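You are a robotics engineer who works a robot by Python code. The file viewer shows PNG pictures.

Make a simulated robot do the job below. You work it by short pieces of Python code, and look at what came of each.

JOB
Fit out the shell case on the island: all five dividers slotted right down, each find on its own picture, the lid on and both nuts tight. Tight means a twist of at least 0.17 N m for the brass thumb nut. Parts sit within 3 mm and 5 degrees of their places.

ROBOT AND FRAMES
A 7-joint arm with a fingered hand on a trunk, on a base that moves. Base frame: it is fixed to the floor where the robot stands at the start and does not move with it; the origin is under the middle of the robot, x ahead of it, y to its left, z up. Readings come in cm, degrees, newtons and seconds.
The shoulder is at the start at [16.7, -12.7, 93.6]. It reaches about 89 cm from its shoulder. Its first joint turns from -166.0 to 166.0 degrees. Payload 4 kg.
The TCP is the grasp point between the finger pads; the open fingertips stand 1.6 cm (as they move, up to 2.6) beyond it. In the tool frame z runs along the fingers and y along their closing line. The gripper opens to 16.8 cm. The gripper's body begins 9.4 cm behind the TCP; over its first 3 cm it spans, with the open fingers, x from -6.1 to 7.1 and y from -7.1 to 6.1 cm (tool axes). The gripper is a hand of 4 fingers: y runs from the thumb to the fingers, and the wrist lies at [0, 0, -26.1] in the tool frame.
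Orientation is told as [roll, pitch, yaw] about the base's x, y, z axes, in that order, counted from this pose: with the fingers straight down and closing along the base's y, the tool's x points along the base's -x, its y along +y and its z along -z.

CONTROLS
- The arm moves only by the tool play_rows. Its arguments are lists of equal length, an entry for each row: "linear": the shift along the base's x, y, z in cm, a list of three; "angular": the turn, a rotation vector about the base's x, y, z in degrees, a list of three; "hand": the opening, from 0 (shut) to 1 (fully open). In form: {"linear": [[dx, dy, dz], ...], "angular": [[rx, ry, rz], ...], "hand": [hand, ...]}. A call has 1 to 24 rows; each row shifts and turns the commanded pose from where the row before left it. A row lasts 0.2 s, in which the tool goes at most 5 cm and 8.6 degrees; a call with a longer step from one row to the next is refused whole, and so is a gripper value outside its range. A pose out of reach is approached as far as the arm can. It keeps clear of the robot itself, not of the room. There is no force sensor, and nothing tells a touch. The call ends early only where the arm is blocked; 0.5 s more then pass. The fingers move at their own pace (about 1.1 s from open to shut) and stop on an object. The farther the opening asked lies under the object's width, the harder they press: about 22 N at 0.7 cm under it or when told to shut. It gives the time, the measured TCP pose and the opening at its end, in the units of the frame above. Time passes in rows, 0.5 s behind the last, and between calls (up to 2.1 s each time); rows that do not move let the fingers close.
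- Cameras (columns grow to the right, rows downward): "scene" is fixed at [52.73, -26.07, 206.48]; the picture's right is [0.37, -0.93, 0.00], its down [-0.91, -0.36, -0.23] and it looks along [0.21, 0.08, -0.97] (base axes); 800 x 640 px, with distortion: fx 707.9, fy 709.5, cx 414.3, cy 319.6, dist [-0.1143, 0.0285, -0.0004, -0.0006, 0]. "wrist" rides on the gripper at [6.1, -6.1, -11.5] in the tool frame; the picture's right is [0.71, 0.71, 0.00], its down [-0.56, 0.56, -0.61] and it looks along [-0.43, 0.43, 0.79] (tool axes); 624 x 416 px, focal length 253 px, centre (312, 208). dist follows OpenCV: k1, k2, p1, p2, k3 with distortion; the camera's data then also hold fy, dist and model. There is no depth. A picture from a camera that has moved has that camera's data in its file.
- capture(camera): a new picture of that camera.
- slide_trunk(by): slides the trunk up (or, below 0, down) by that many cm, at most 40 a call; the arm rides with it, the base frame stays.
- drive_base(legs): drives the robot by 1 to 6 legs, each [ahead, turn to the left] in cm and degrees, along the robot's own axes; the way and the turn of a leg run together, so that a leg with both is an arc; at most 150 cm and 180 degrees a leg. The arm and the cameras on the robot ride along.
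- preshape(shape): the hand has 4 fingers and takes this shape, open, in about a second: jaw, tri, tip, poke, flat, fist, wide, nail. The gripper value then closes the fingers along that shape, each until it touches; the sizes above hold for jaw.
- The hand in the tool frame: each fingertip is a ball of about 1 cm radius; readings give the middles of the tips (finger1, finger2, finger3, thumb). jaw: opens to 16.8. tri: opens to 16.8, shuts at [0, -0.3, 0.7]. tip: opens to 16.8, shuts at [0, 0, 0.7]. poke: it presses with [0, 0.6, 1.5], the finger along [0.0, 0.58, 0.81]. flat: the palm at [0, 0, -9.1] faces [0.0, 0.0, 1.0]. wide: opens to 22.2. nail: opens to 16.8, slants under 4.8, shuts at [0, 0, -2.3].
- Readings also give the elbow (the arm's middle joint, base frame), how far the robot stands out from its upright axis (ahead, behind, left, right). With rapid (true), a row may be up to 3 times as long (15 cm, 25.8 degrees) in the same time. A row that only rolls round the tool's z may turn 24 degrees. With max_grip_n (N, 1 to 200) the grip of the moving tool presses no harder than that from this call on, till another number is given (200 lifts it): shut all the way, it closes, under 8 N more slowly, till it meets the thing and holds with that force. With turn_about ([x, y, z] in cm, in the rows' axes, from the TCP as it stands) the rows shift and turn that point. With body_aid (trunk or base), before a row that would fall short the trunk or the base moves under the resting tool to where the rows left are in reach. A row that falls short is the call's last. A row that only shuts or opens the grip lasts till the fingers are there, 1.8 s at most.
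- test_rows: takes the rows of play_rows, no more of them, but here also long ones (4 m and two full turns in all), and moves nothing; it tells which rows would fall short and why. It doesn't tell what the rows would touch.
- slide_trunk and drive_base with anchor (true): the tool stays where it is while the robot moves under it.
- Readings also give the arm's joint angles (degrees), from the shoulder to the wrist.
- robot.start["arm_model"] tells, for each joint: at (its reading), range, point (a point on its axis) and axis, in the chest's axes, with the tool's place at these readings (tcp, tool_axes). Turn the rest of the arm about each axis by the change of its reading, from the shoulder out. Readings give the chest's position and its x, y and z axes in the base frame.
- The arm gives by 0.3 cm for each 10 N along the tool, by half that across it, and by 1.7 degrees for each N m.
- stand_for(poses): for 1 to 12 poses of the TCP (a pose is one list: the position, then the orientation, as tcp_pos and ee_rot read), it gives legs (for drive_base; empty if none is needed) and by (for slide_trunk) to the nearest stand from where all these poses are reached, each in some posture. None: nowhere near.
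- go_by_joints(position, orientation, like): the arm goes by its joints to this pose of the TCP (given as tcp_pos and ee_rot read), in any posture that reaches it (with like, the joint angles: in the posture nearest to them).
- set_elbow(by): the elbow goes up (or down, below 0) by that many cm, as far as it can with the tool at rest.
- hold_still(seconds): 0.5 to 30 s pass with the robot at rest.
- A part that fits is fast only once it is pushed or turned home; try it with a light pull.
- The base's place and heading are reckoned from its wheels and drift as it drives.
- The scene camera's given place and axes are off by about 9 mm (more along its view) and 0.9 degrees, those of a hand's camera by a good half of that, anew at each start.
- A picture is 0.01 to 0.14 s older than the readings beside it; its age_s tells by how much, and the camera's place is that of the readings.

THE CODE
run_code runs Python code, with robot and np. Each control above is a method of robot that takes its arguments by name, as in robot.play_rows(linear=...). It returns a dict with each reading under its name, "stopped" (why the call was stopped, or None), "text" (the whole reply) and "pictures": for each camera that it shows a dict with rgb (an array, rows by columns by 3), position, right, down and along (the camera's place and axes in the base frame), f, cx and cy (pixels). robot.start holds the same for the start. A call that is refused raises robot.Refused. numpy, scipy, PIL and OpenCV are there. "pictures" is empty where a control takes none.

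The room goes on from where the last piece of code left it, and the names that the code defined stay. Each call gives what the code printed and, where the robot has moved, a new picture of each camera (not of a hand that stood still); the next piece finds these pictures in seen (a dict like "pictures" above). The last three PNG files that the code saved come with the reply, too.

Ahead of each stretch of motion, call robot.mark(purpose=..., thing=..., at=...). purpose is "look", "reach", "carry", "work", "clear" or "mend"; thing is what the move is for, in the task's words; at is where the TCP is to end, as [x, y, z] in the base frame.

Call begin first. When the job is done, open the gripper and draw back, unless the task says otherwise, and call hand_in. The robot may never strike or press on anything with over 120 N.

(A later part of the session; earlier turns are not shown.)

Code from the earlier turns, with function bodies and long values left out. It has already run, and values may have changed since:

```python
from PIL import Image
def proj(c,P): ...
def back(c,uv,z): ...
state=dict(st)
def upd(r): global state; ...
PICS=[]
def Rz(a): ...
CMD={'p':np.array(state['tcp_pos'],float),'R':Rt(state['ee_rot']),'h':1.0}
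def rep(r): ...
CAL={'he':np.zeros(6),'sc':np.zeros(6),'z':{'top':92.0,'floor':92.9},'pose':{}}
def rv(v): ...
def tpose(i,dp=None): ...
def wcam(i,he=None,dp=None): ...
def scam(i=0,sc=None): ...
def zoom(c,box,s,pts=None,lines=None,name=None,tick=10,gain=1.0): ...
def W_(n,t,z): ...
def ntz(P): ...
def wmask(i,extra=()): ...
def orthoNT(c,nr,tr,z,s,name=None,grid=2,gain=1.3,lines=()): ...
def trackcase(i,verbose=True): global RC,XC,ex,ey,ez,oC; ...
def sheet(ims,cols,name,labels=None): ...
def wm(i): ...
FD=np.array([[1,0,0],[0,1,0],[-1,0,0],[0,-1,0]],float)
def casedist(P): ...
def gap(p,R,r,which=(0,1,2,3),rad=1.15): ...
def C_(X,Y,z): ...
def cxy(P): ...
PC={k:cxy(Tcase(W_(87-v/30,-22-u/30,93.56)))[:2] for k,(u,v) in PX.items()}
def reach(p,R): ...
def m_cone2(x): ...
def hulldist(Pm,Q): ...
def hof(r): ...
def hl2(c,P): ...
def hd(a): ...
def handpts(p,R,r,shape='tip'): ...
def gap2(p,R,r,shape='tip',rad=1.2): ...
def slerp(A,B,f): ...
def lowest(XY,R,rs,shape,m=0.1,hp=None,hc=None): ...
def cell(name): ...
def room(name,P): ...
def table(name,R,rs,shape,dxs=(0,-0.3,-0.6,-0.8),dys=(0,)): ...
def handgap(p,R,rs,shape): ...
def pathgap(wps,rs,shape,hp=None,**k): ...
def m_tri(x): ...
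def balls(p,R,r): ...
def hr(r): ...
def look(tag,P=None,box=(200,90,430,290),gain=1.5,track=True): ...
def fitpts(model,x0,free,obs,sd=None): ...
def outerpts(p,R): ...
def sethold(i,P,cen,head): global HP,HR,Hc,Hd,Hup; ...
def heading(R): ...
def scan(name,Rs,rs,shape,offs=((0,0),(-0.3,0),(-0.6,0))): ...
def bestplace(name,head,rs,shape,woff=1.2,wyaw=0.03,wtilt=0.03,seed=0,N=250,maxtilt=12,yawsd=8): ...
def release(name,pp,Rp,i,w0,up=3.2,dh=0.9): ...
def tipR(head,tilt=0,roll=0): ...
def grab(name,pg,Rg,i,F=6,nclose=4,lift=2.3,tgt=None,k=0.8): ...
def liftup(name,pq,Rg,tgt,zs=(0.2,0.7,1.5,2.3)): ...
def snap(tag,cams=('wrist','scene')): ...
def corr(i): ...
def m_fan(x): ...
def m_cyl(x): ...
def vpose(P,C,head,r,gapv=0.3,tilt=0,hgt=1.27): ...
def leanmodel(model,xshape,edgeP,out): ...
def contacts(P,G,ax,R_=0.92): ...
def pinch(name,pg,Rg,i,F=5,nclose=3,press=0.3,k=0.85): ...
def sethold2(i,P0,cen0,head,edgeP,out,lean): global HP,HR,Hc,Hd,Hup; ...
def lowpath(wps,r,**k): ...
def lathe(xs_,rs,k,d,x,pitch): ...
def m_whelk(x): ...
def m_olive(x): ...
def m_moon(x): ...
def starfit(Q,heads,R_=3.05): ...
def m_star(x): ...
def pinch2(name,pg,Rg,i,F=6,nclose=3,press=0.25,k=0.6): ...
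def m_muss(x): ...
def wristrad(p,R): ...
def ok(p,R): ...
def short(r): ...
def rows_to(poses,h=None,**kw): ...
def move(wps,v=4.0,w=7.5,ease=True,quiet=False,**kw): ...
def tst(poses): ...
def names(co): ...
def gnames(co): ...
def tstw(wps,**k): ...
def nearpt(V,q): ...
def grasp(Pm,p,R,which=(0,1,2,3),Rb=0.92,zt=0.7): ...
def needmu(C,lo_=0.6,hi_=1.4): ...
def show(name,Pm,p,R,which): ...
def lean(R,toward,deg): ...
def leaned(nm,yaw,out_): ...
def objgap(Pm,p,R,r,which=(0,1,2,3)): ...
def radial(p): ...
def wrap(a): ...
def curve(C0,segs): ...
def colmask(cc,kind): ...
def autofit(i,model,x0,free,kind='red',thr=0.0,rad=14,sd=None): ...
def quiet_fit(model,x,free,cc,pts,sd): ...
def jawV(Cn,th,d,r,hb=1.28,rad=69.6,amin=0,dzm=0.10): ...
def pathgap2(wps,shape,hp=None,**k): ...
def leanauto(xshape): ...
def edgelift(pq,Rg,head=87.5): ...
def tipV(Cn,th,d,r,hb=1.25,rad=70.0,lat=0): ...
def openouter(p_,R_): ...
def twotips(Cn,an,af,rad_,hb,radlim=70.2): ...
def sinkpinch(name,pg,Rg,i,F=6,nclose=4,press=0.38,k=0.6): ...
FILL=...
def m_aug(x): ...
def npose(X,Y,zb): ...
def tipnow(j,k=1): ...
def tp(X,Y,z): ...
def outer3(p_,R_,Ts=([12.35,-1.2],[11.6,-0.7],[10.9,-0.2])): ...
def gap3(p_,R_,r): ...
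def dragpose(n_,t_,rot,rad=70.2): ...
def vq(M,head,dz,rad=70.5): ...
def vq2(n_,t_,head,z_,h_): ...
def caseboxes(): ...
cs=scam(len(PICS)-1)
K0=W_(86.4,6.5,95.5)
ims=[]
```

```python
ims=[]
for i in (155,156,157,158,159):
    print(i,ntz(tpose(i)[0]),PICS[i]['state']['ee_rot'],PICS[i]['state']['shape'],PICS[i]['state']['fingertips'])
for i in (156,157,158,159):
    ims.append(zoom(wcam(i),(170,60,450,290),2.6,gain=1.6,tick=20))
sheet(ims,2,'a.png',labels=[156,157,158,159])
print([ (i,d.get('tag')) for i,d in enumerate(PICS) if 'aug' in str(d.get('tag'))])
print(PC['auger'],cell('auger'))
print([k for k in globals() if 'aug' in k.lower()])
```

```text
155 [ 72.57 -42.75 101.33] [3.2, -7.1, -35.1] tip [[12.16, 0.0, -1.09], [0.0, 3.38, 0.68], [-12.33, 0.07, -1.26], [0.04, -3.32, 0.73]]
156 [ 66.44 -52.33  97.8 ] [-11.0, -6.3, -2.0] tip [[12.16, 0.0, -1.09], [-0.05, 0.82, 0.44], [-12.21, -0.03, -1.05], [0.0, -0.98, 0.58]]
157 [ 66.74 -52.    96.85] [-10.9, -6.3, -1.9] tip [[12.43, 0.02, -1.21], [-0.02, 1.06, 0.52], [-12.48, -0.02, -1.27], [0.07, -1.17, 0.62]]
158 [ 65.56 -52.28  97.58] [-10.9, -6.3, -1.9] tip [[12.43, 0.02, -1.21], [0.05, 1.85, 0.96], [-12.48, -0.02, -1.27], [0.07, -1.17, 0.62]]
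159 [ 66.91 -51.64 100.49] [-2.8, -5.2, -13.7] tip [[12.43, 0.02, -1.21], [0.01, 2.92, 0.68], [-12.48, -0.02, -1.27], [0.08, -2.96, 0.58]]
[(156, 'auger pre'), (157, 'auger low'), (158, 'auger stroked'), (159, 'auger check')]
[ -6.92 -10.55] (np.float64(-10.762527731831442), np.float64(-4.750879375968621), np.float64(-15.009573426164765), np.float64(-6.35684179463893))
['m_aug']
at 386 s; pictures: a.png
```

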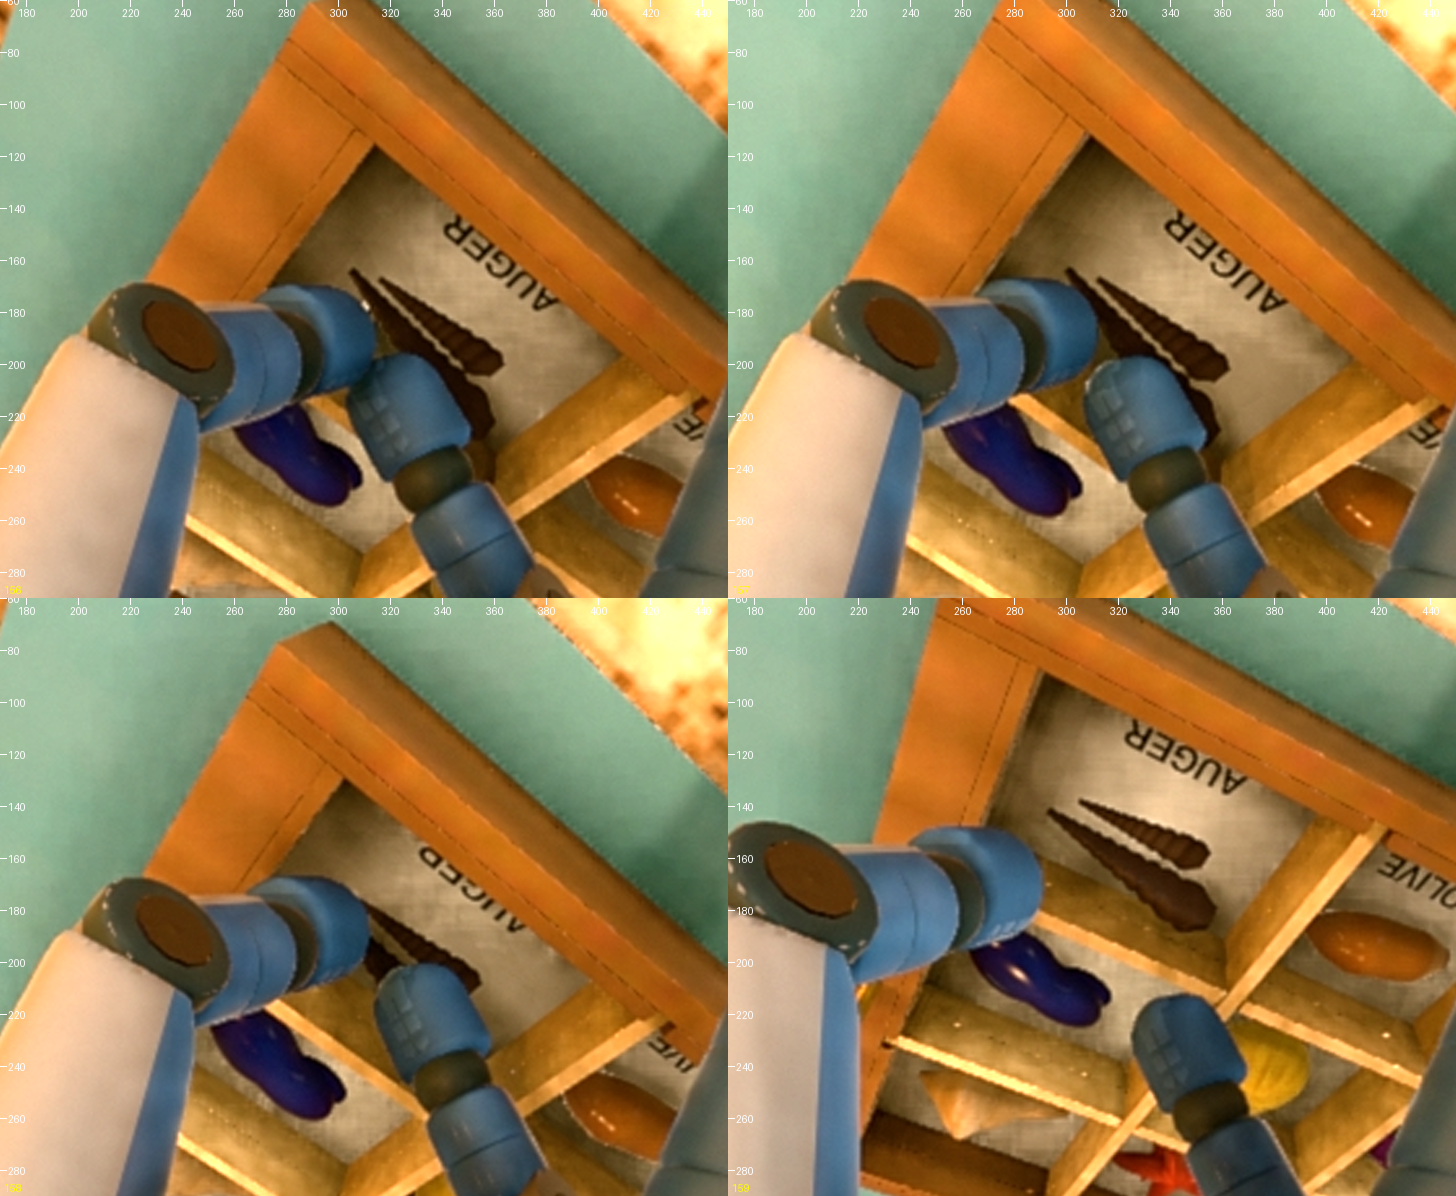

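```python
# earlier scene picture with empty case for the prints
A=orthoNT(scam(59),(60,86),(-59,-22),93.57,30,grid=2,gain=1.4)
L=[]
for k,(X,Y) in PC.items():
    L.append(([C_(X-.3,Y,93.57),C_(X+.3,Y,93.57)],'red')); L.append(([C_(X,Y-.3,93.57),C_(X,Y+.3,93.57)],'red'))
B=orthoNT(scam(159),(60,86),(-59,-22),94.2,30,grid=100,gain=1.4,lines=L)
Cc=orthoNT(scam(174),(60,86),(-59,-22),94.2,30,grid=100,gain=1.4,lines=L)
A.save('a.png'); Cc.save('b.png')
orthoNT(wcam(159),(60,71),(-57,-45),94.2,70,'c.png',grid=1,gain=1.6,lines=L)
```

```text
at 386 s; pictures: a.png, b.png, c.png
```

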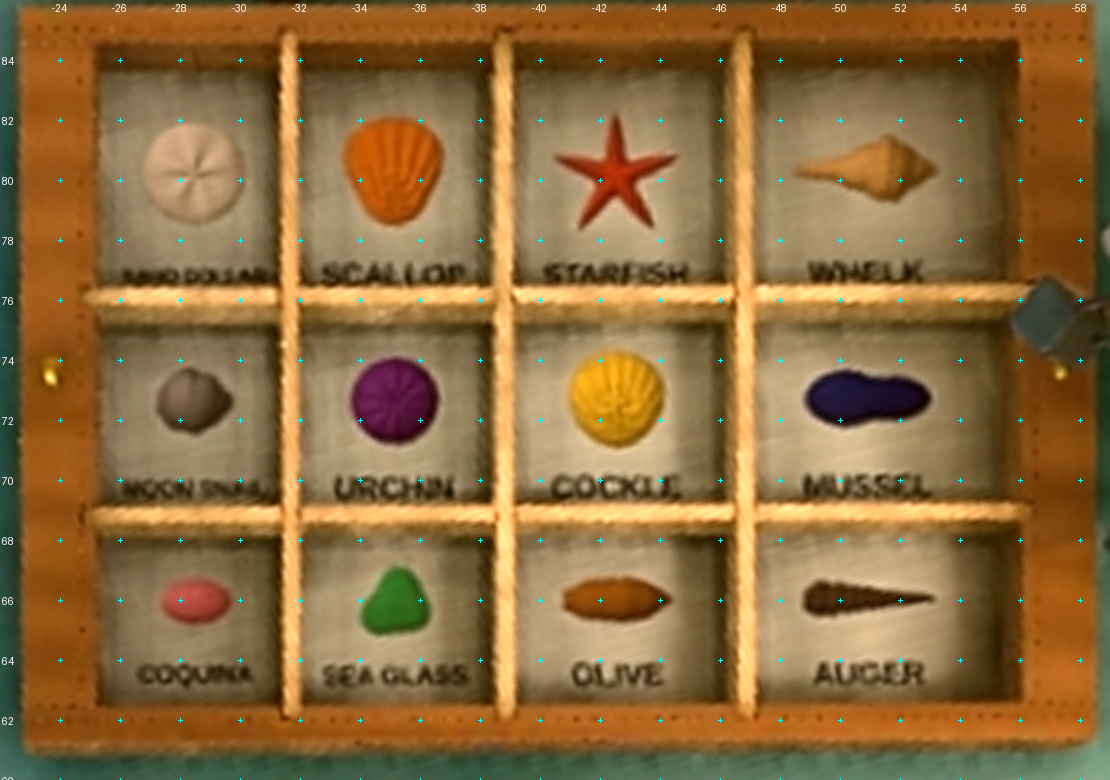

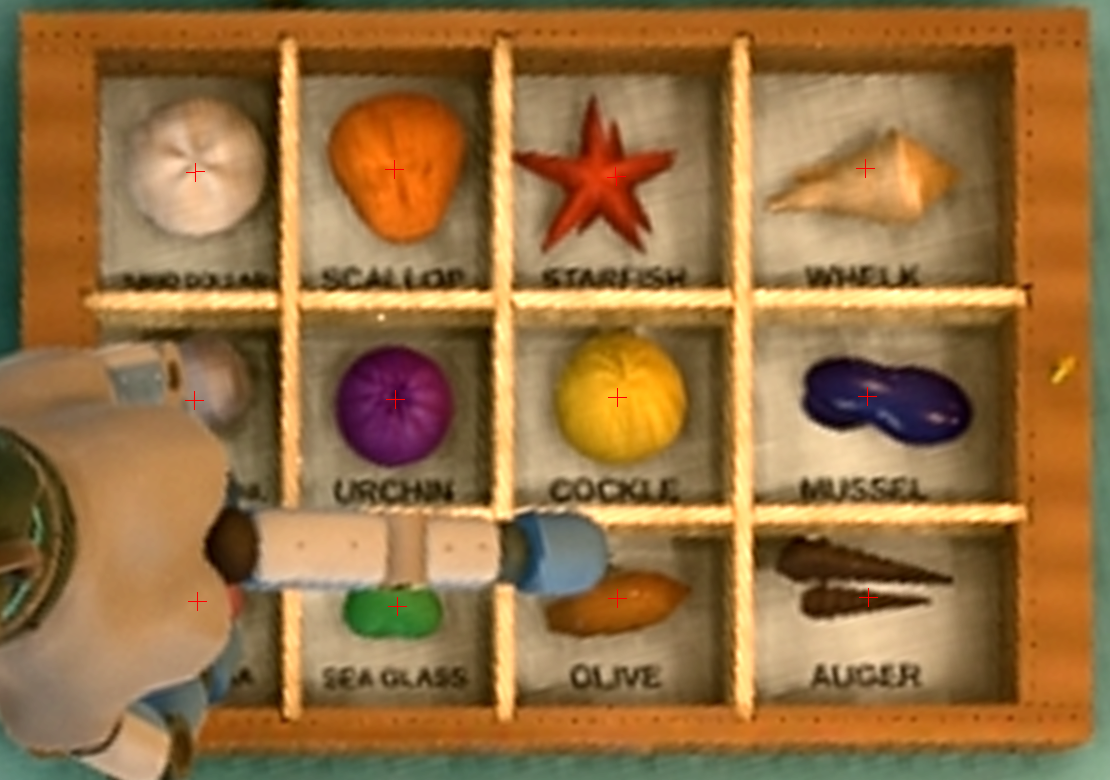

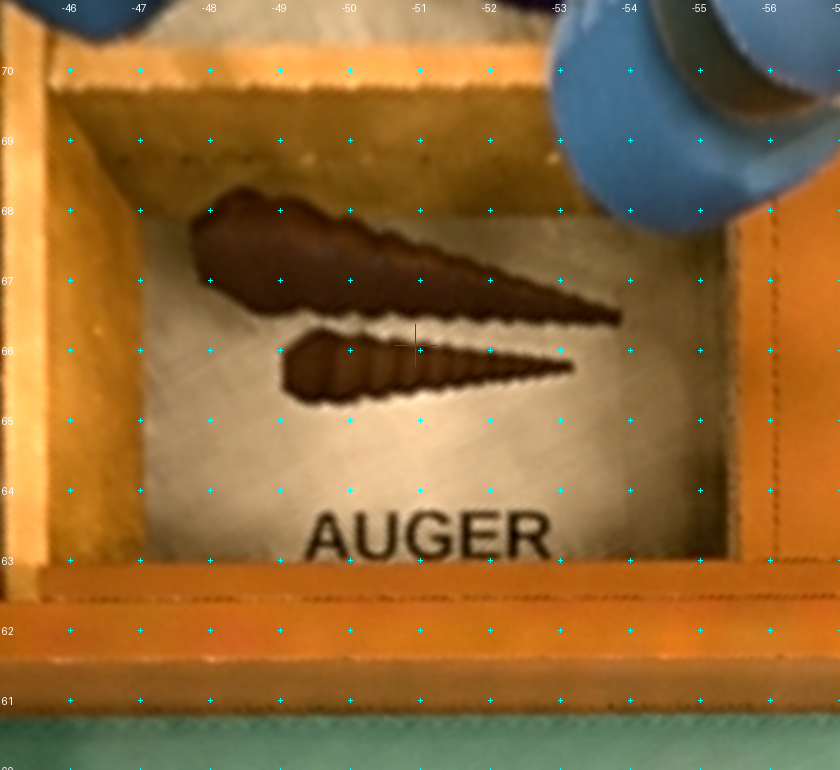

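```python
K0=W_(86.5,6.63,95.2)
cand=[]
for i,d in enumerate(PICS):
    if 'wrist' not in d: continue
    c=wcam(i); q=(K0-c['position'])@c['along']
    if q<3: continue
    uv=proj(c,K0)[0]
    if 15<uv[0]<609 and 15<uv[1]<400 and i>=3: cand.append((i,round(float(q),1),uv.round(0).tolist()))
cand.sort(key=lambda a:a[1]); print(cand[:40])
ims=[];lab=[]
for i,q,uv in cand[:24]:
    s=int(max(14,253*3.5/q)); ims.append(zoom(wcam(i),(uv[0]-s,uv[1]-s,uv[0]+s,uv[1]+s),110/s,pts=[W_(86.5,6.63,93.6),W_(86.5,6.63,96.6)],gain=1.4,tick=1000)); lab.append(i)
sheet(ims,6,'a.png',labels=lab)
```

```text
[(98, 17.9, [580.0, 231.0]), (99, 33.4, [285.0, 395.0]), (101, 39.3, [269.0, 368.0]), (100, 40.6, [272.0, 355.0]), (102, 41.1, [273.0, 351.0]), (159, 43.0, [573.0, 397.0]), (71, 46.3, [51.0, 310.0]), (72, 47.7, [61.0, 303.0]), (4, 48.2, [498.0, 271.0]), (3, 71.6, [385.0, 305.0])]
at 386 s; pictures: a.png
```

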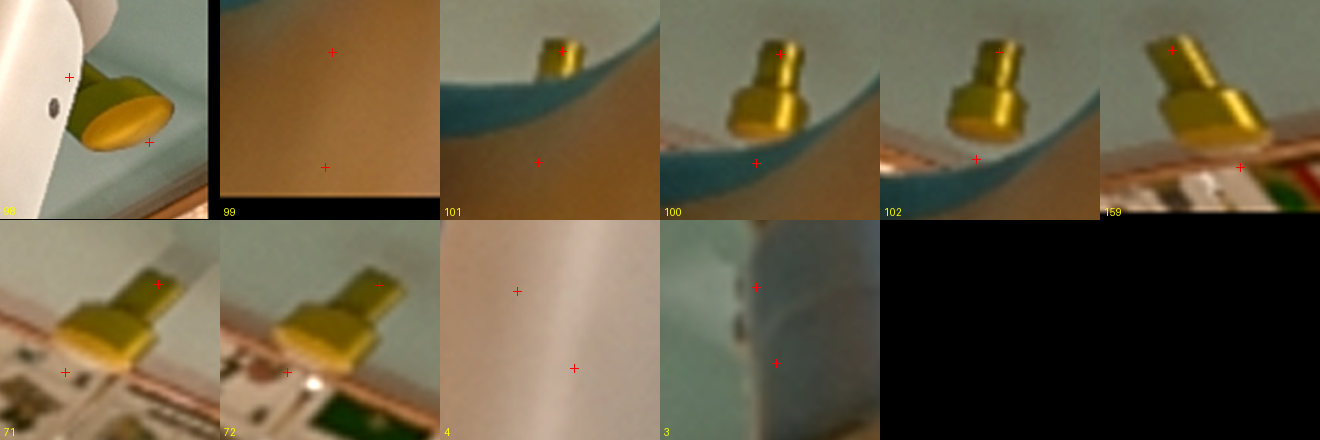

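```python
def circ(n,t,z,r,k=40): a=np.linspace(0,2*np.pi,k); return np.array([W_(n+r*np.cos(x),t+r*np.sin(x),z) for x in a])
def knoblines(x):
    n,t,z0,z1,z2,rs,rh=x
    return [(circ(n,t,z0,rs),'red'),(circ(n,t,z1,rh),'cyan'),(circ(n,t,z2,rh),'blue')]
def showknob(x,ids,name='a.png'):
    ims=[]
    for i in ids:
        c=wcam(i) if i>=0 else scam(174); K=W_(x[0],x[1],94.7); q=(K-c['position'])@c['along']; uv=proj(c,K)[0]; s=c['f']*3.2/q
        ims.append(zoom(c,(uv[0]-s,uv[1]-s,uv[0]+s,uv[1]+s),200/s,lines=knoblines(x),gain=1.4,tick=1000))
    sheet(ims,3,name,labels=ids)
KN=[86.5,6.63,93.35,94.9,95.85,0.7,1.25]
showknob(KN,[98,100,102,159,71,-1])
```

```text
at 386 s; pictures: a.png
```

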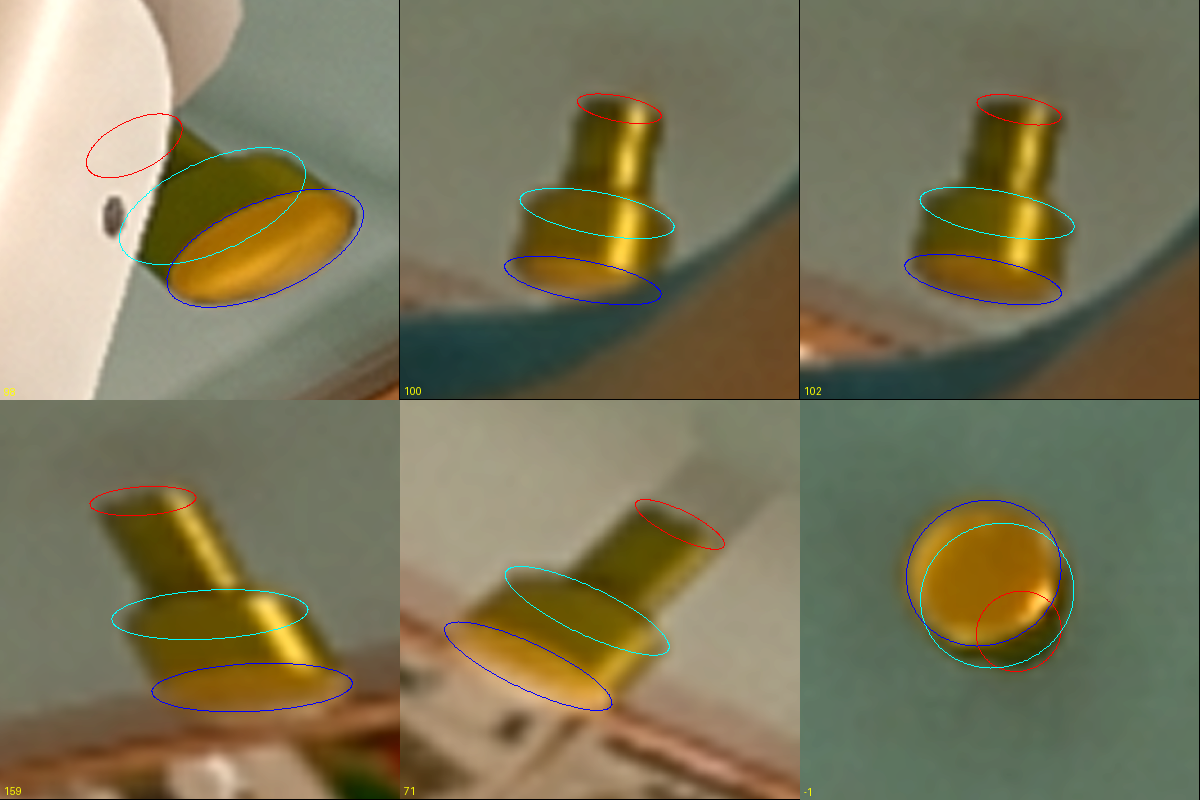

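```python
KN=[86.5,6.63,93.35,94.9,95.88,0.7,1.2]
def ccirc(X,Y,z,r,k=30): a=np.linspace(0,2*np.pi,k); return np.array([C_(X+r*np.cos(x),Y+r*np.sin(x),z) for x in a])
def studviews(Y,lo=110):
    S=C_(0,Y,97.6); cand=[]
    for i in range(lo,len(PICS)):
        if i not in CAL['pose']: continue
        c=wcam(i); q=(S-c['position'])@c['along']
        if q<3: continue
        uv=proj(c,S)[0]
        if 20<uv[0]<604 and 20<uv[1]<396:
            m=wmask(i)
            if not m[int(uv[1]),int(uv[0])]: cand.append((round(float(q),1),i))
    return [i for q,i in sorted(cand)]
def showstud(X,Y,ids,name,r=0.275,zt=98.43):
    ims=[]
    for i in ids:
        c=wcam(i); K=C_(X,Y,97.55); q=(K-c['position'])@c['along']; uv=proj(c,K)[0]; s=c['f']*1.9/q
        ims.append(zoom(c,(uv[0]-s,uv[1]-s,uv[0]+s,uv[1]+s),120/s,lines=[(ccirc(X,Y,96.675,r),'red'),(ccirc(X,Y,zt,r),'cyan')],gain=1.5,tick=1000))
    sheet(ims,6,name,labels=ids)
a=studviews(16.35,59); b=studviews(-16.35,59); print(a,b)
showstud(0,16.35,a[:18],'a.png'); showstud(0,-16.35,b[:18],'b.png')
```

```text
[139, 80, 140, 81, 88, 154, 100, 155, 102] [60, 62, 61, 63, 64, 69, 68, 65, 59, 66, 67, 161, 162, 103, 160, 104, 156, 158, 117, 90, 118, 146, 147]
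at 386 s; pictures: a.png, b.png
```

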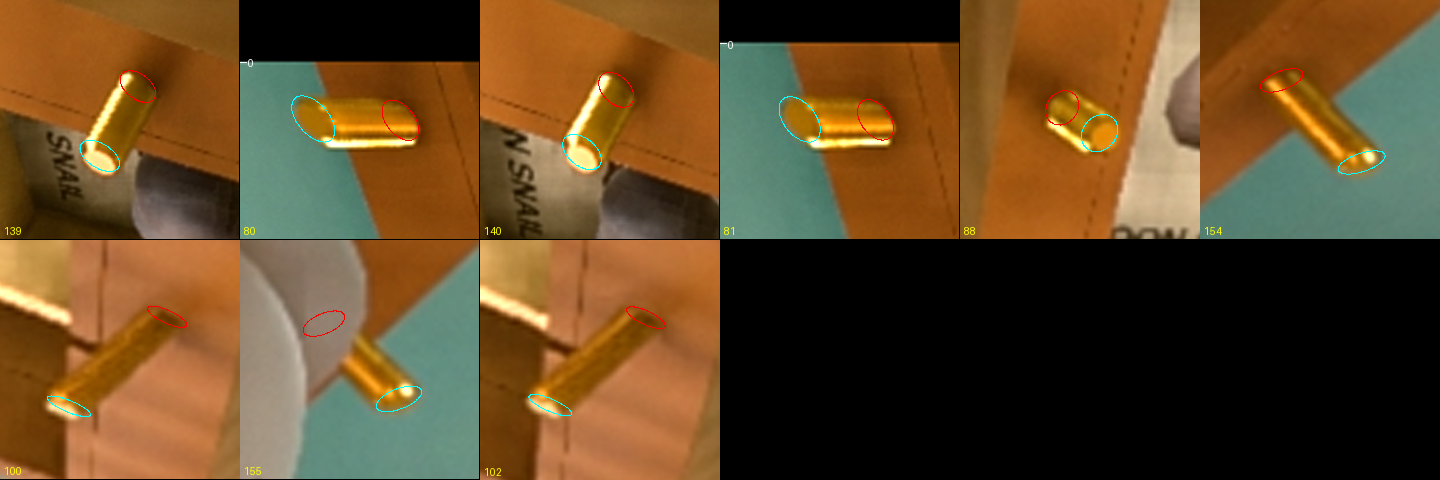

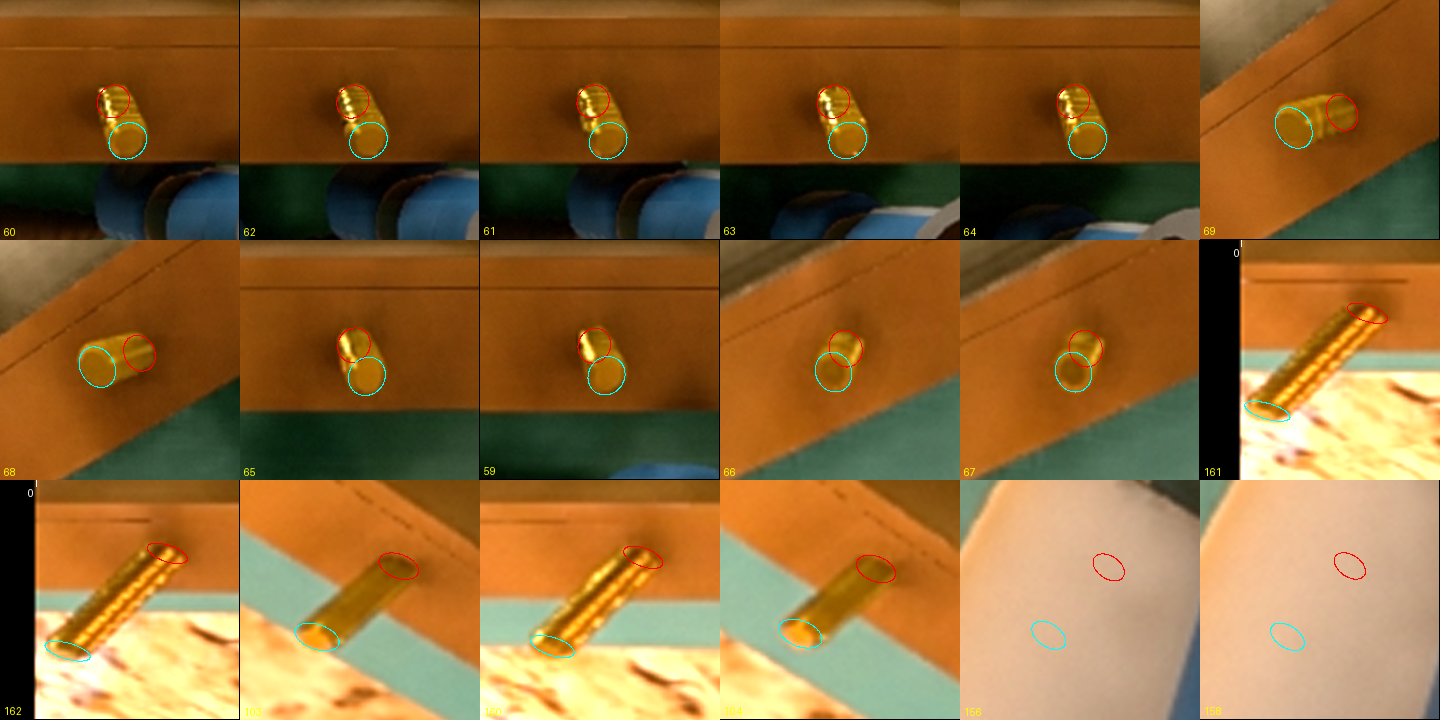

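```python
PK=W_(86.5,6.63,95.3); rd=radial(PK); print(rd)
for ln in (0,1,2,3,4):
    R_=lean(tipR(45),rd,ln)
    print(ln,[ (z,tst([(PK+[0,0,z-95.3],R_)])[:9],round(wristrad(PK+[0,0,z-95.3],R_)[0],1)) for z in (95.3,97,99,101)])
print(FD)
```

```text
210.28043453634876
0 [(95.3, 'every row', np.float64(70.5)), (97, 'every row', np.float64(70.5)), (99, 'every row', np.float64(70.5)), (101, 'would fal', np.float64(70.5))]
1 [(95.3, 'every row', np.float64(70.0)), (97, 'every row', np.float64(70.0)), (99, 'every row', np.float64(70.0)), (101, 'every row', np.float64(70.0))]
2 [(95.3, 'every row', np.float64(69.6)), (97, 'every row', np.float64(69.6)), (99, 'every row', np.float64(69.6)), (101, 'every row', np.float64(69.6))]
3 [(95.3, 'every row', np.float64(69.1)), (97, 'every row', np.float64(69.1)), (99, 'every row', np.float64(69.1)), (101, 'every row', np.float64(69.1))]
4 [(95.3, 'every row', np.float64(68.6)), (97, 'every row', np.float64(68.6)), (99, 'every row', np.float64(68.6)), (101, 'every row', np.float64(68.6))]
[[ 1.  0.  0.]
 [ 0.  1.  0.]
 [-1.  0.  0.]
 [ 0. -1.  0.]]
at 386 s; pictures: scene, wrist
```

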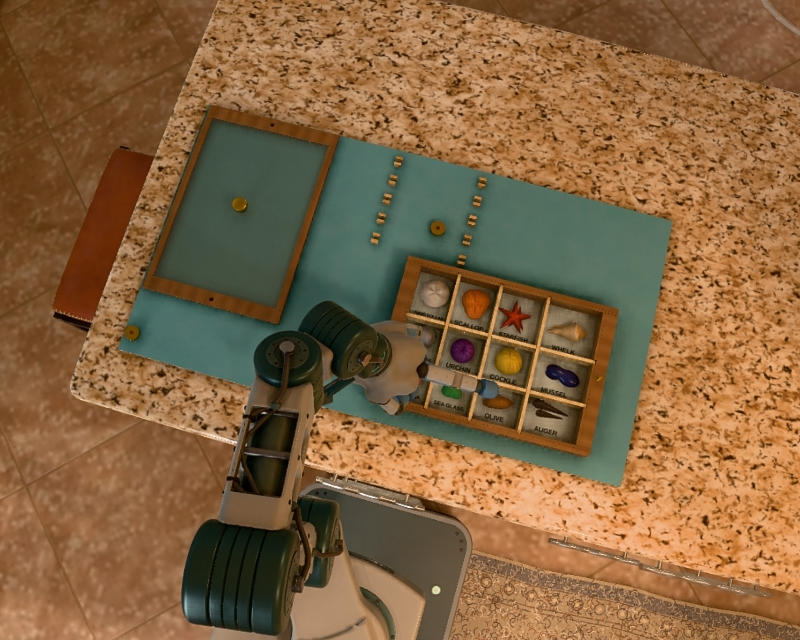

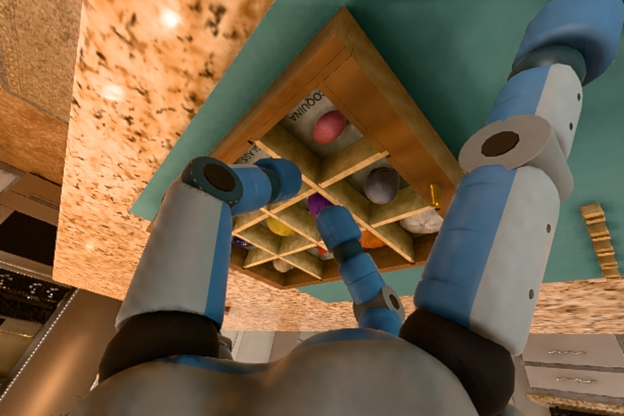

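```python
RL=lean(tipR(45),rd,1.0)
PRE=W_(86.5,6.63,99.0)
wps=[(W_(69.5,-22.0,103.2),slerp(CMD['R'],RL,0.25),0.35),(W_(81,-2.5,101.8),slerp(CMD['R'],RL,0.85),0.85),(PRE,RL,1.0)]
print(pathgap2(wps,'tip'),tstw(wps))
```

```text
[2.9, 2.8, 3.0, 4.7, 4.3, 4.3, 5.8, 6.8, 6.5, 5.6, 4.7, 4.2] (12, 'every row is in reach')
at 386 s; pictures: scene, wrist
```

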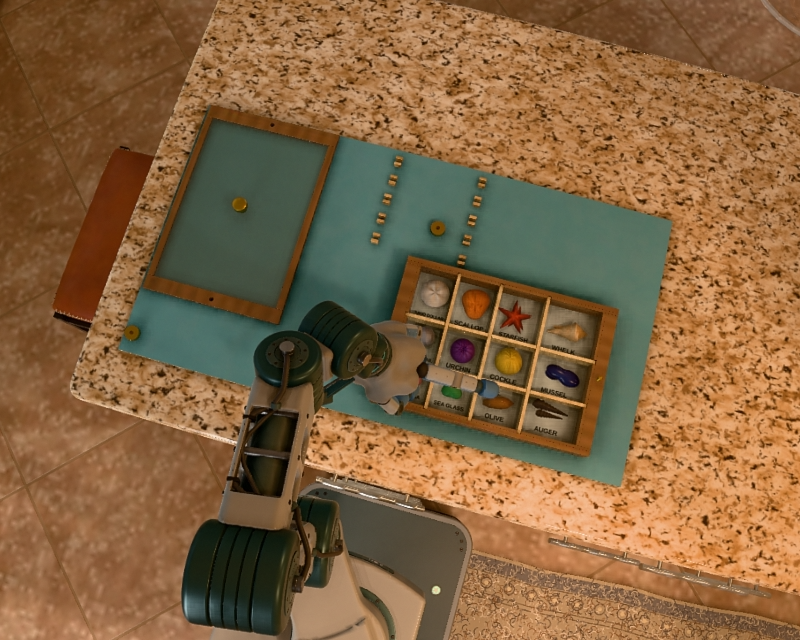

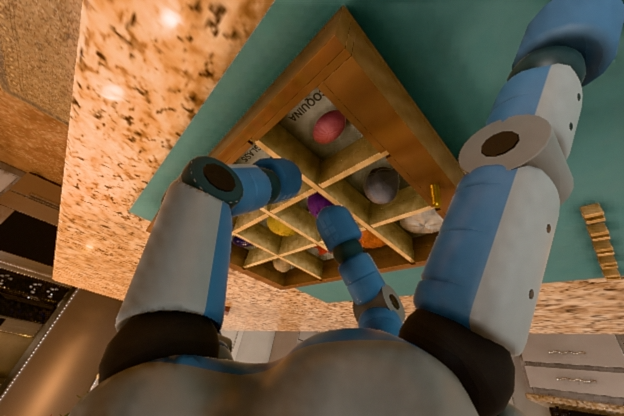

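```python
robot.mark(purpose='reach',thing='lid',at=PK.round(2).tolist())
move(wps,max_grip_n=200)
r=upd(robot.preshape(shape='jaw')); CMD['h']=1.0; rep(r)
snap('lid pre'); i=len(PICS)-1
print(i,ntz(tpose(i)[0]),state['fingertips'])
def rect(n0,n1,t0,t1,z): return np.array([W_(n0,t0,z),W_(n1,t0,z),W_(n1,t1,z),W_(n0,t1,z),W_(n0,t0,z)])
zoom(wcam(i),(0,0,624,416),2.2,lines=knoblines(KN)+[(rect(69.2,103.8,-5.35,18.5,93.6),'yellow'),(circ(102.77,6.58,93.6,.38),'cyan'),(circ(70.24,6.72,93.6,.38),'cyan')],name='a.png',tick=50,gain=1.2);
```

```text
t 389.2 tcp [85.19, 15.72, 99.07] [0.2, 1.1, -129.1] err [-0.14  0.08  0.07] [ 0.1 -0.  -0.1] grip 16.75 q [-34.0, 3.8, 60.7, 26.7, 2.9, 91.4, 71.8] chest z 110.56
t 390.1 tcp [85.2, 15.77, 99.1] [0.3, 1.2, -129.0] err [-0.13  0.13  0.1 ] [ 0.2 -0.2 -0. ] grip 16.75 q [-34.0, 3.6, 60.7, 26.6, 3.3, 91.4, 71.4] chest z 110.56
175 [86.4   6.7  99.09] [[9.49, 0.04, 0.76], [-0.02, 9.41, 0.76], [-9.44, -0.05, 0.78], [-0.01, -9.41, 0.65]]
at 390 s; pictures: scene, wrist, a.png
```

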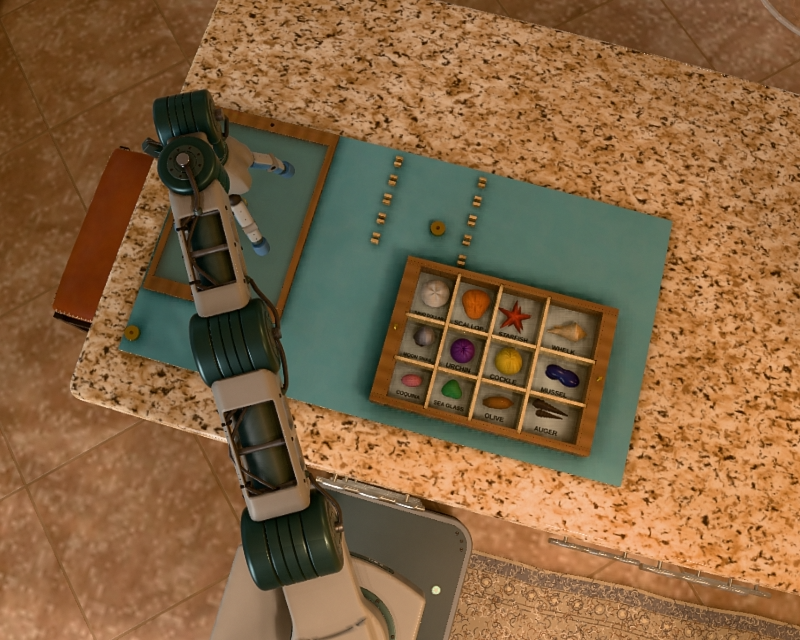

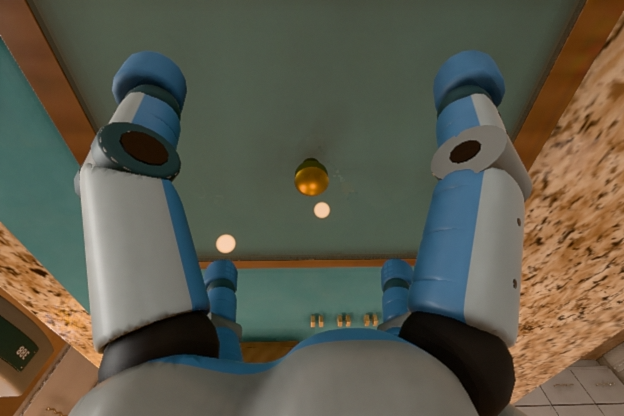

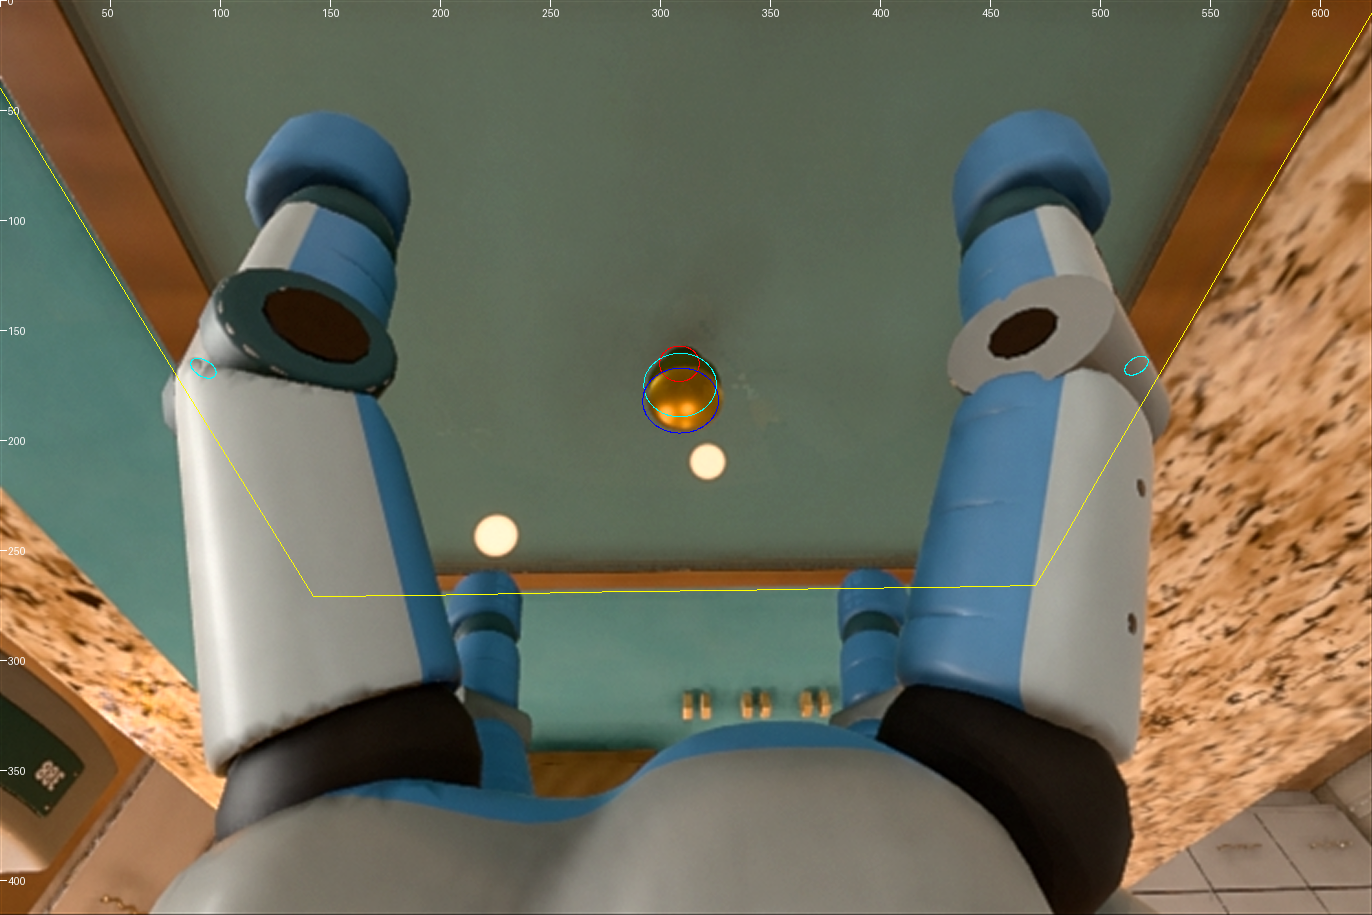

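```python
trackcase(175)
orthoNT(scam(175),(60,86),(-59,-22),94.2,30,'b.png',grid=100,gain=1.4)
zoom(wcam(175),(280,145,345,210),12,lines=knoblines(KN),name='a.png',tick=5,gain=1.5);
```

```text
at 390 s; pictures: b.png, a.png
```

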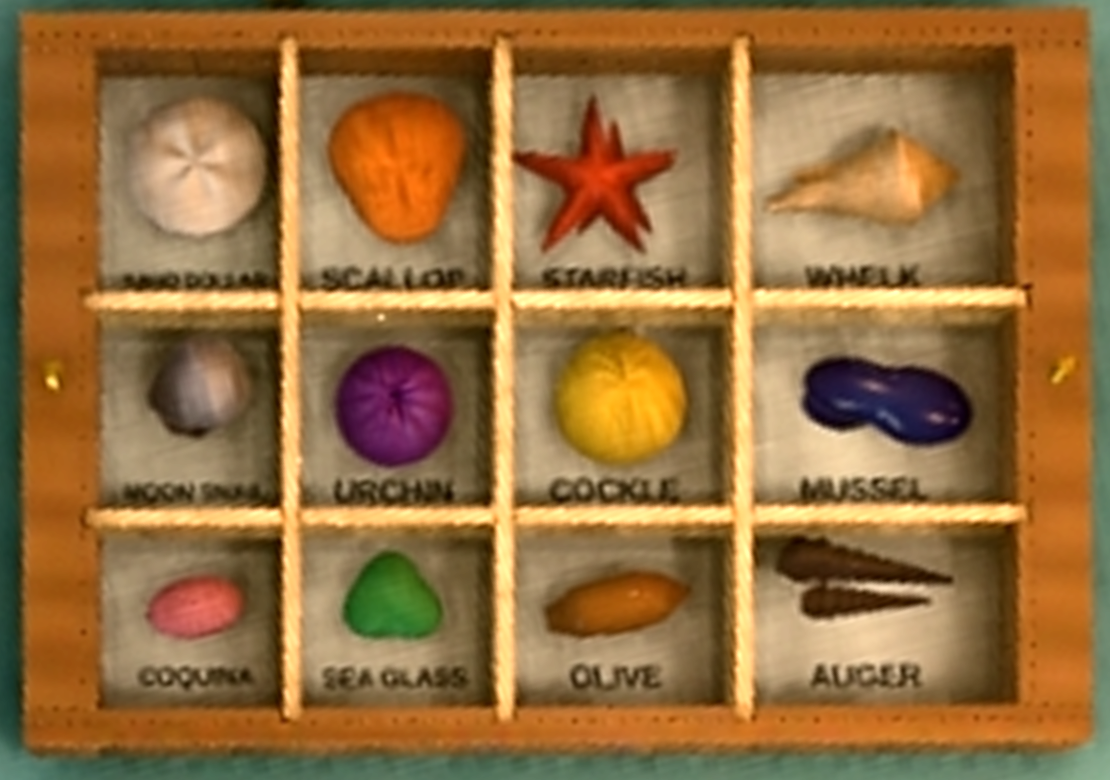

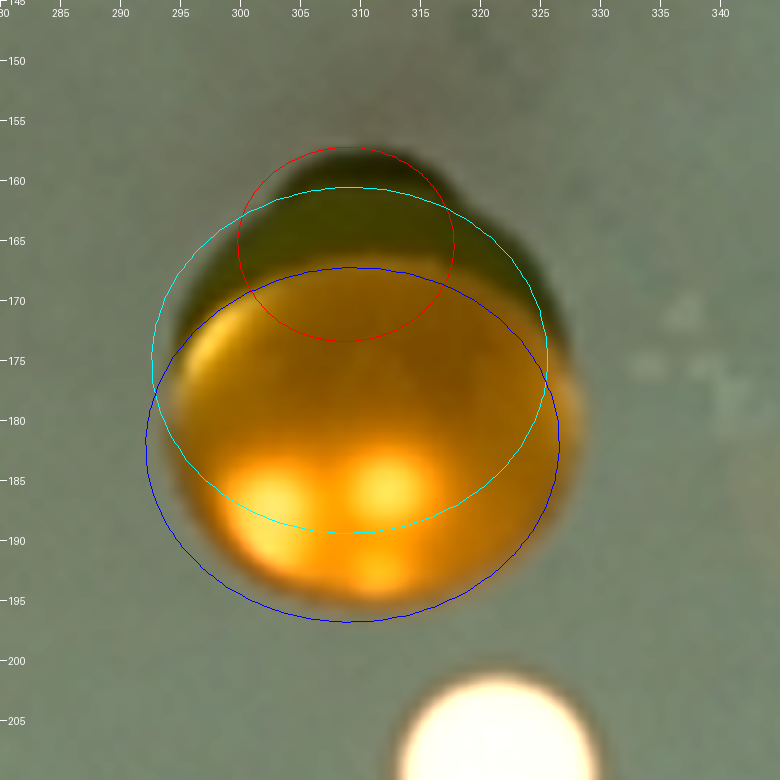

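```python
b=corr(175); PK=W_(86.63,6.66,95.32); G=PK+b; print(ntz(b))
robot.mark(purpose='reach',thing='lid',at=PK.round(2).tolist())
h3=hr(3.0); up=np.array([0,0,1.])
p0=CMD['p'].copy()
rows=[(p0+(G-p0)*f,RL,h) for f,h in ((0.12,0.8),(0.3,0.6),(0.5,0.42),(0.68,h3),(0.85,h3),(0.96,h3),(1.0,h3))]
rows_to(rows+[(G,RL,0.0)],max_grip_n=200)
snap('lid grip'); i=len(PICS)-1
print(i,ntz(tpose(i)[0]),state['fingertips'])
KN[:2]=86.63,6.66; KN[4]=95.8
zoom(wcam(i),(0,0,624,416),2.2,lines=knoblines(KN)+[(rect(69.2,103.8,-5.35,18.5,93.6),'yellow'),(circ(102.77,6.58,93.6,.38),'cyan'),(circ(70.24,6.72,93.6,.38),'cyan')],name='a.png',tick=50,gain=1.2);
```

```text
[ 0.1  -0.07 -0.09]
t 393.7 tcp [85.22, 15.78, 95.37] [0.4, 0.9, -129.1] err [-0.35  0.16  0.14] [-0.1 -0.1 -0.1] grip 1.92 q [-44.9, 19.7, 66.7, 22.4, -9.6, 89.9, 79.1] chest z 110.29
176 [86.44  6.69 95.38] [[2.01, -0.03, 0.69], [0.11, 2.02, 0.75], [-1.87, 0.01, 0.69], [-0.05, -1.88, 0.71]]
at 394 s; pictures: scene, wrist, a.png
```

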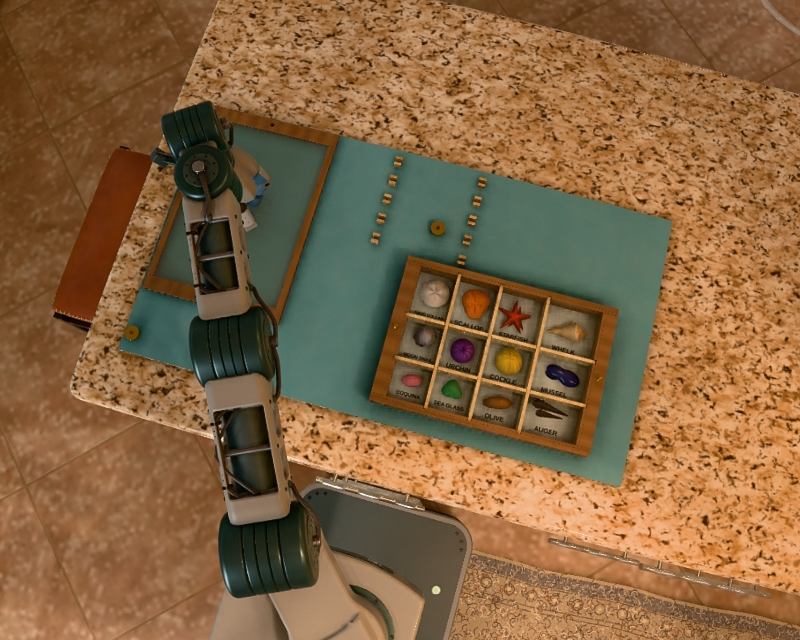

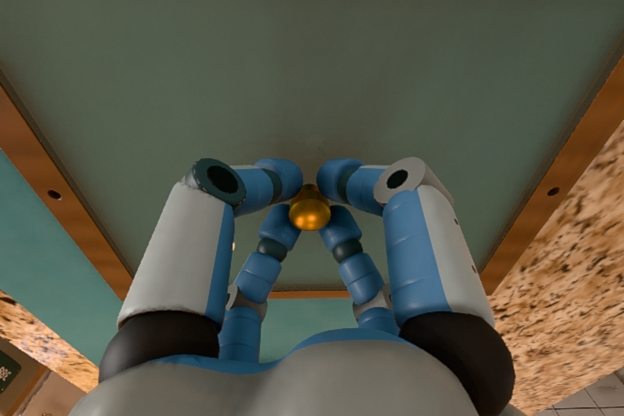

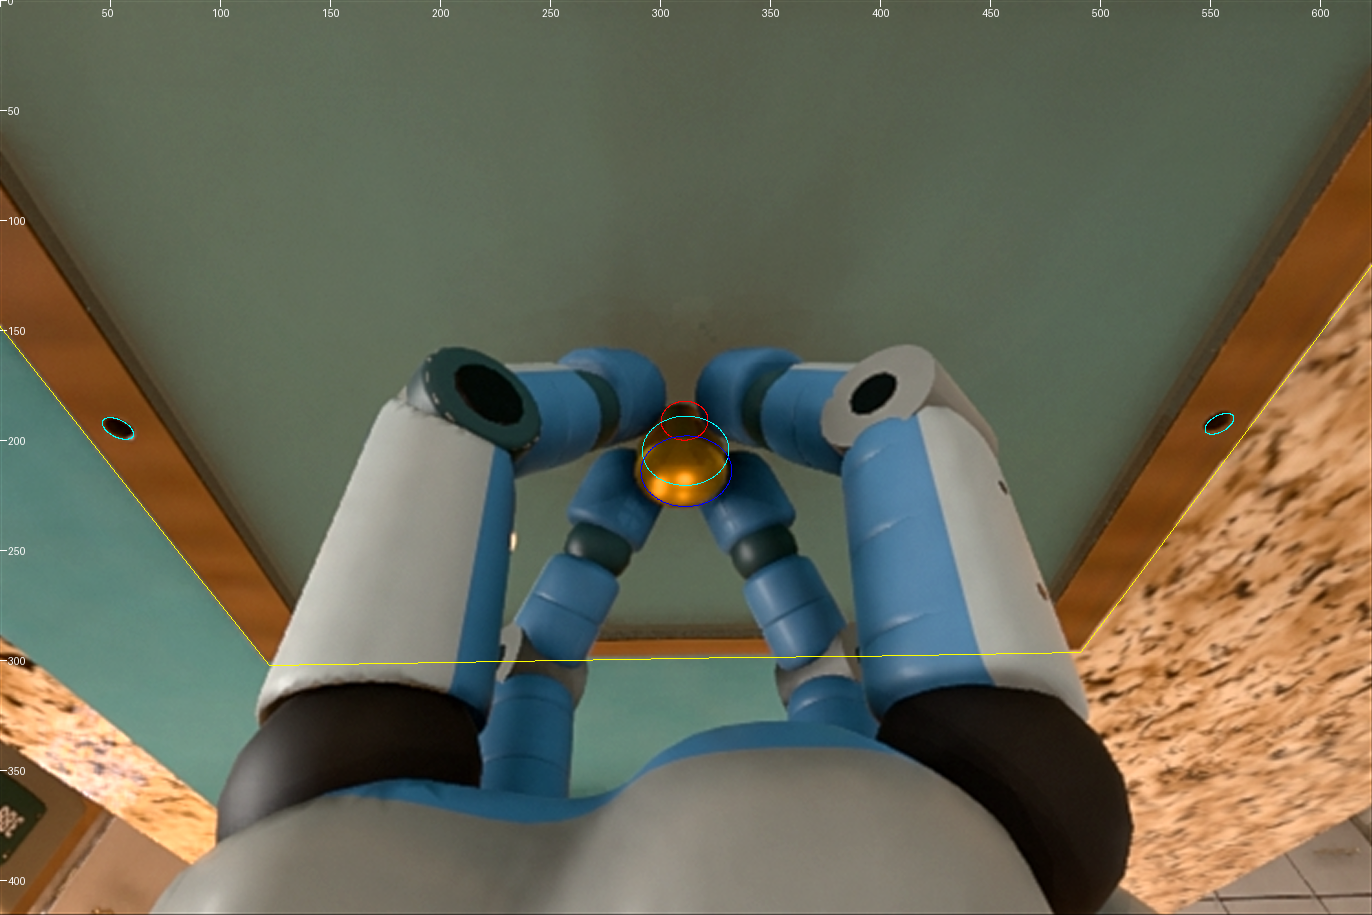

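```python
def lidframe(x): return W_(x[0],x[1],x[2]),rv(hd(0)*x[4]+hd(90)*x[5])@Rz(6+x[3])
LD=np.array([17.3,11.93,14.95,10.7,16.28,0.36])  # outer a,b; inner a,b; hole offset, radius
def lidsegs(x,D=None,holes=True):
    o,R=lidframe(x); a,b,ai,bi,h,rh=(LD if D is None else D); F=lambda U,V,z=0:o+R@np.array([U,V,z]); segs=[]; eu,ev=R[:,0],R[:,1]
    for s in (1,-1):
        segs.append((F(s*a,-b+.4),F(s*a,b-.4),'oS',lambda v,s=s:s*v@eu<-0.03))
        segs.append((F(-a+.4,s*b),F(a-.4,s*b),'oL',lambda v,s=s:s*v@ev<-0.03))
        segs.append((F(s*ai,-bi+.4),F(s*ai,bi-.4),'iS'))
        segs.append((F(-ai+.4,s*bi),F(ai-.4,s*bi),'iL'))
        if holes:
            th=np.linspace(0,2*np.pi,9)
            for k in range(8):
                q=rh/np.cos(np.pi/8)*0.98; segs.append((F(s*h+q*np.cos(th[k]),q*np.sin(th[k])),F(s*h+q*np.cos(th[k+1]),q*np.sin(th[k+1])),'h'))
    return segs
XL=np.array([86.5,6.62,93.6,-0.25,0,0])
def lidlines(x,D=None): return [([s[0],s[1]],'cyan' if s[2]=='h' else 'yellow') for s in lidsegs(x,D)]
c=wcam(176)
ims=[zoom(c,bx,9,lines=L,gain=1.6) for L in (None,lidlines(XL)) for bx in ((25,165,95,225),(520,160,590,220))]
sheet(ims,2,'a.png')
zoom(c,(270,275,350,310),12,lines=lidlines(XL),gain=1.6,name='b.png');
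```

```text
at 394 s; pictures: a.png, b.png
```

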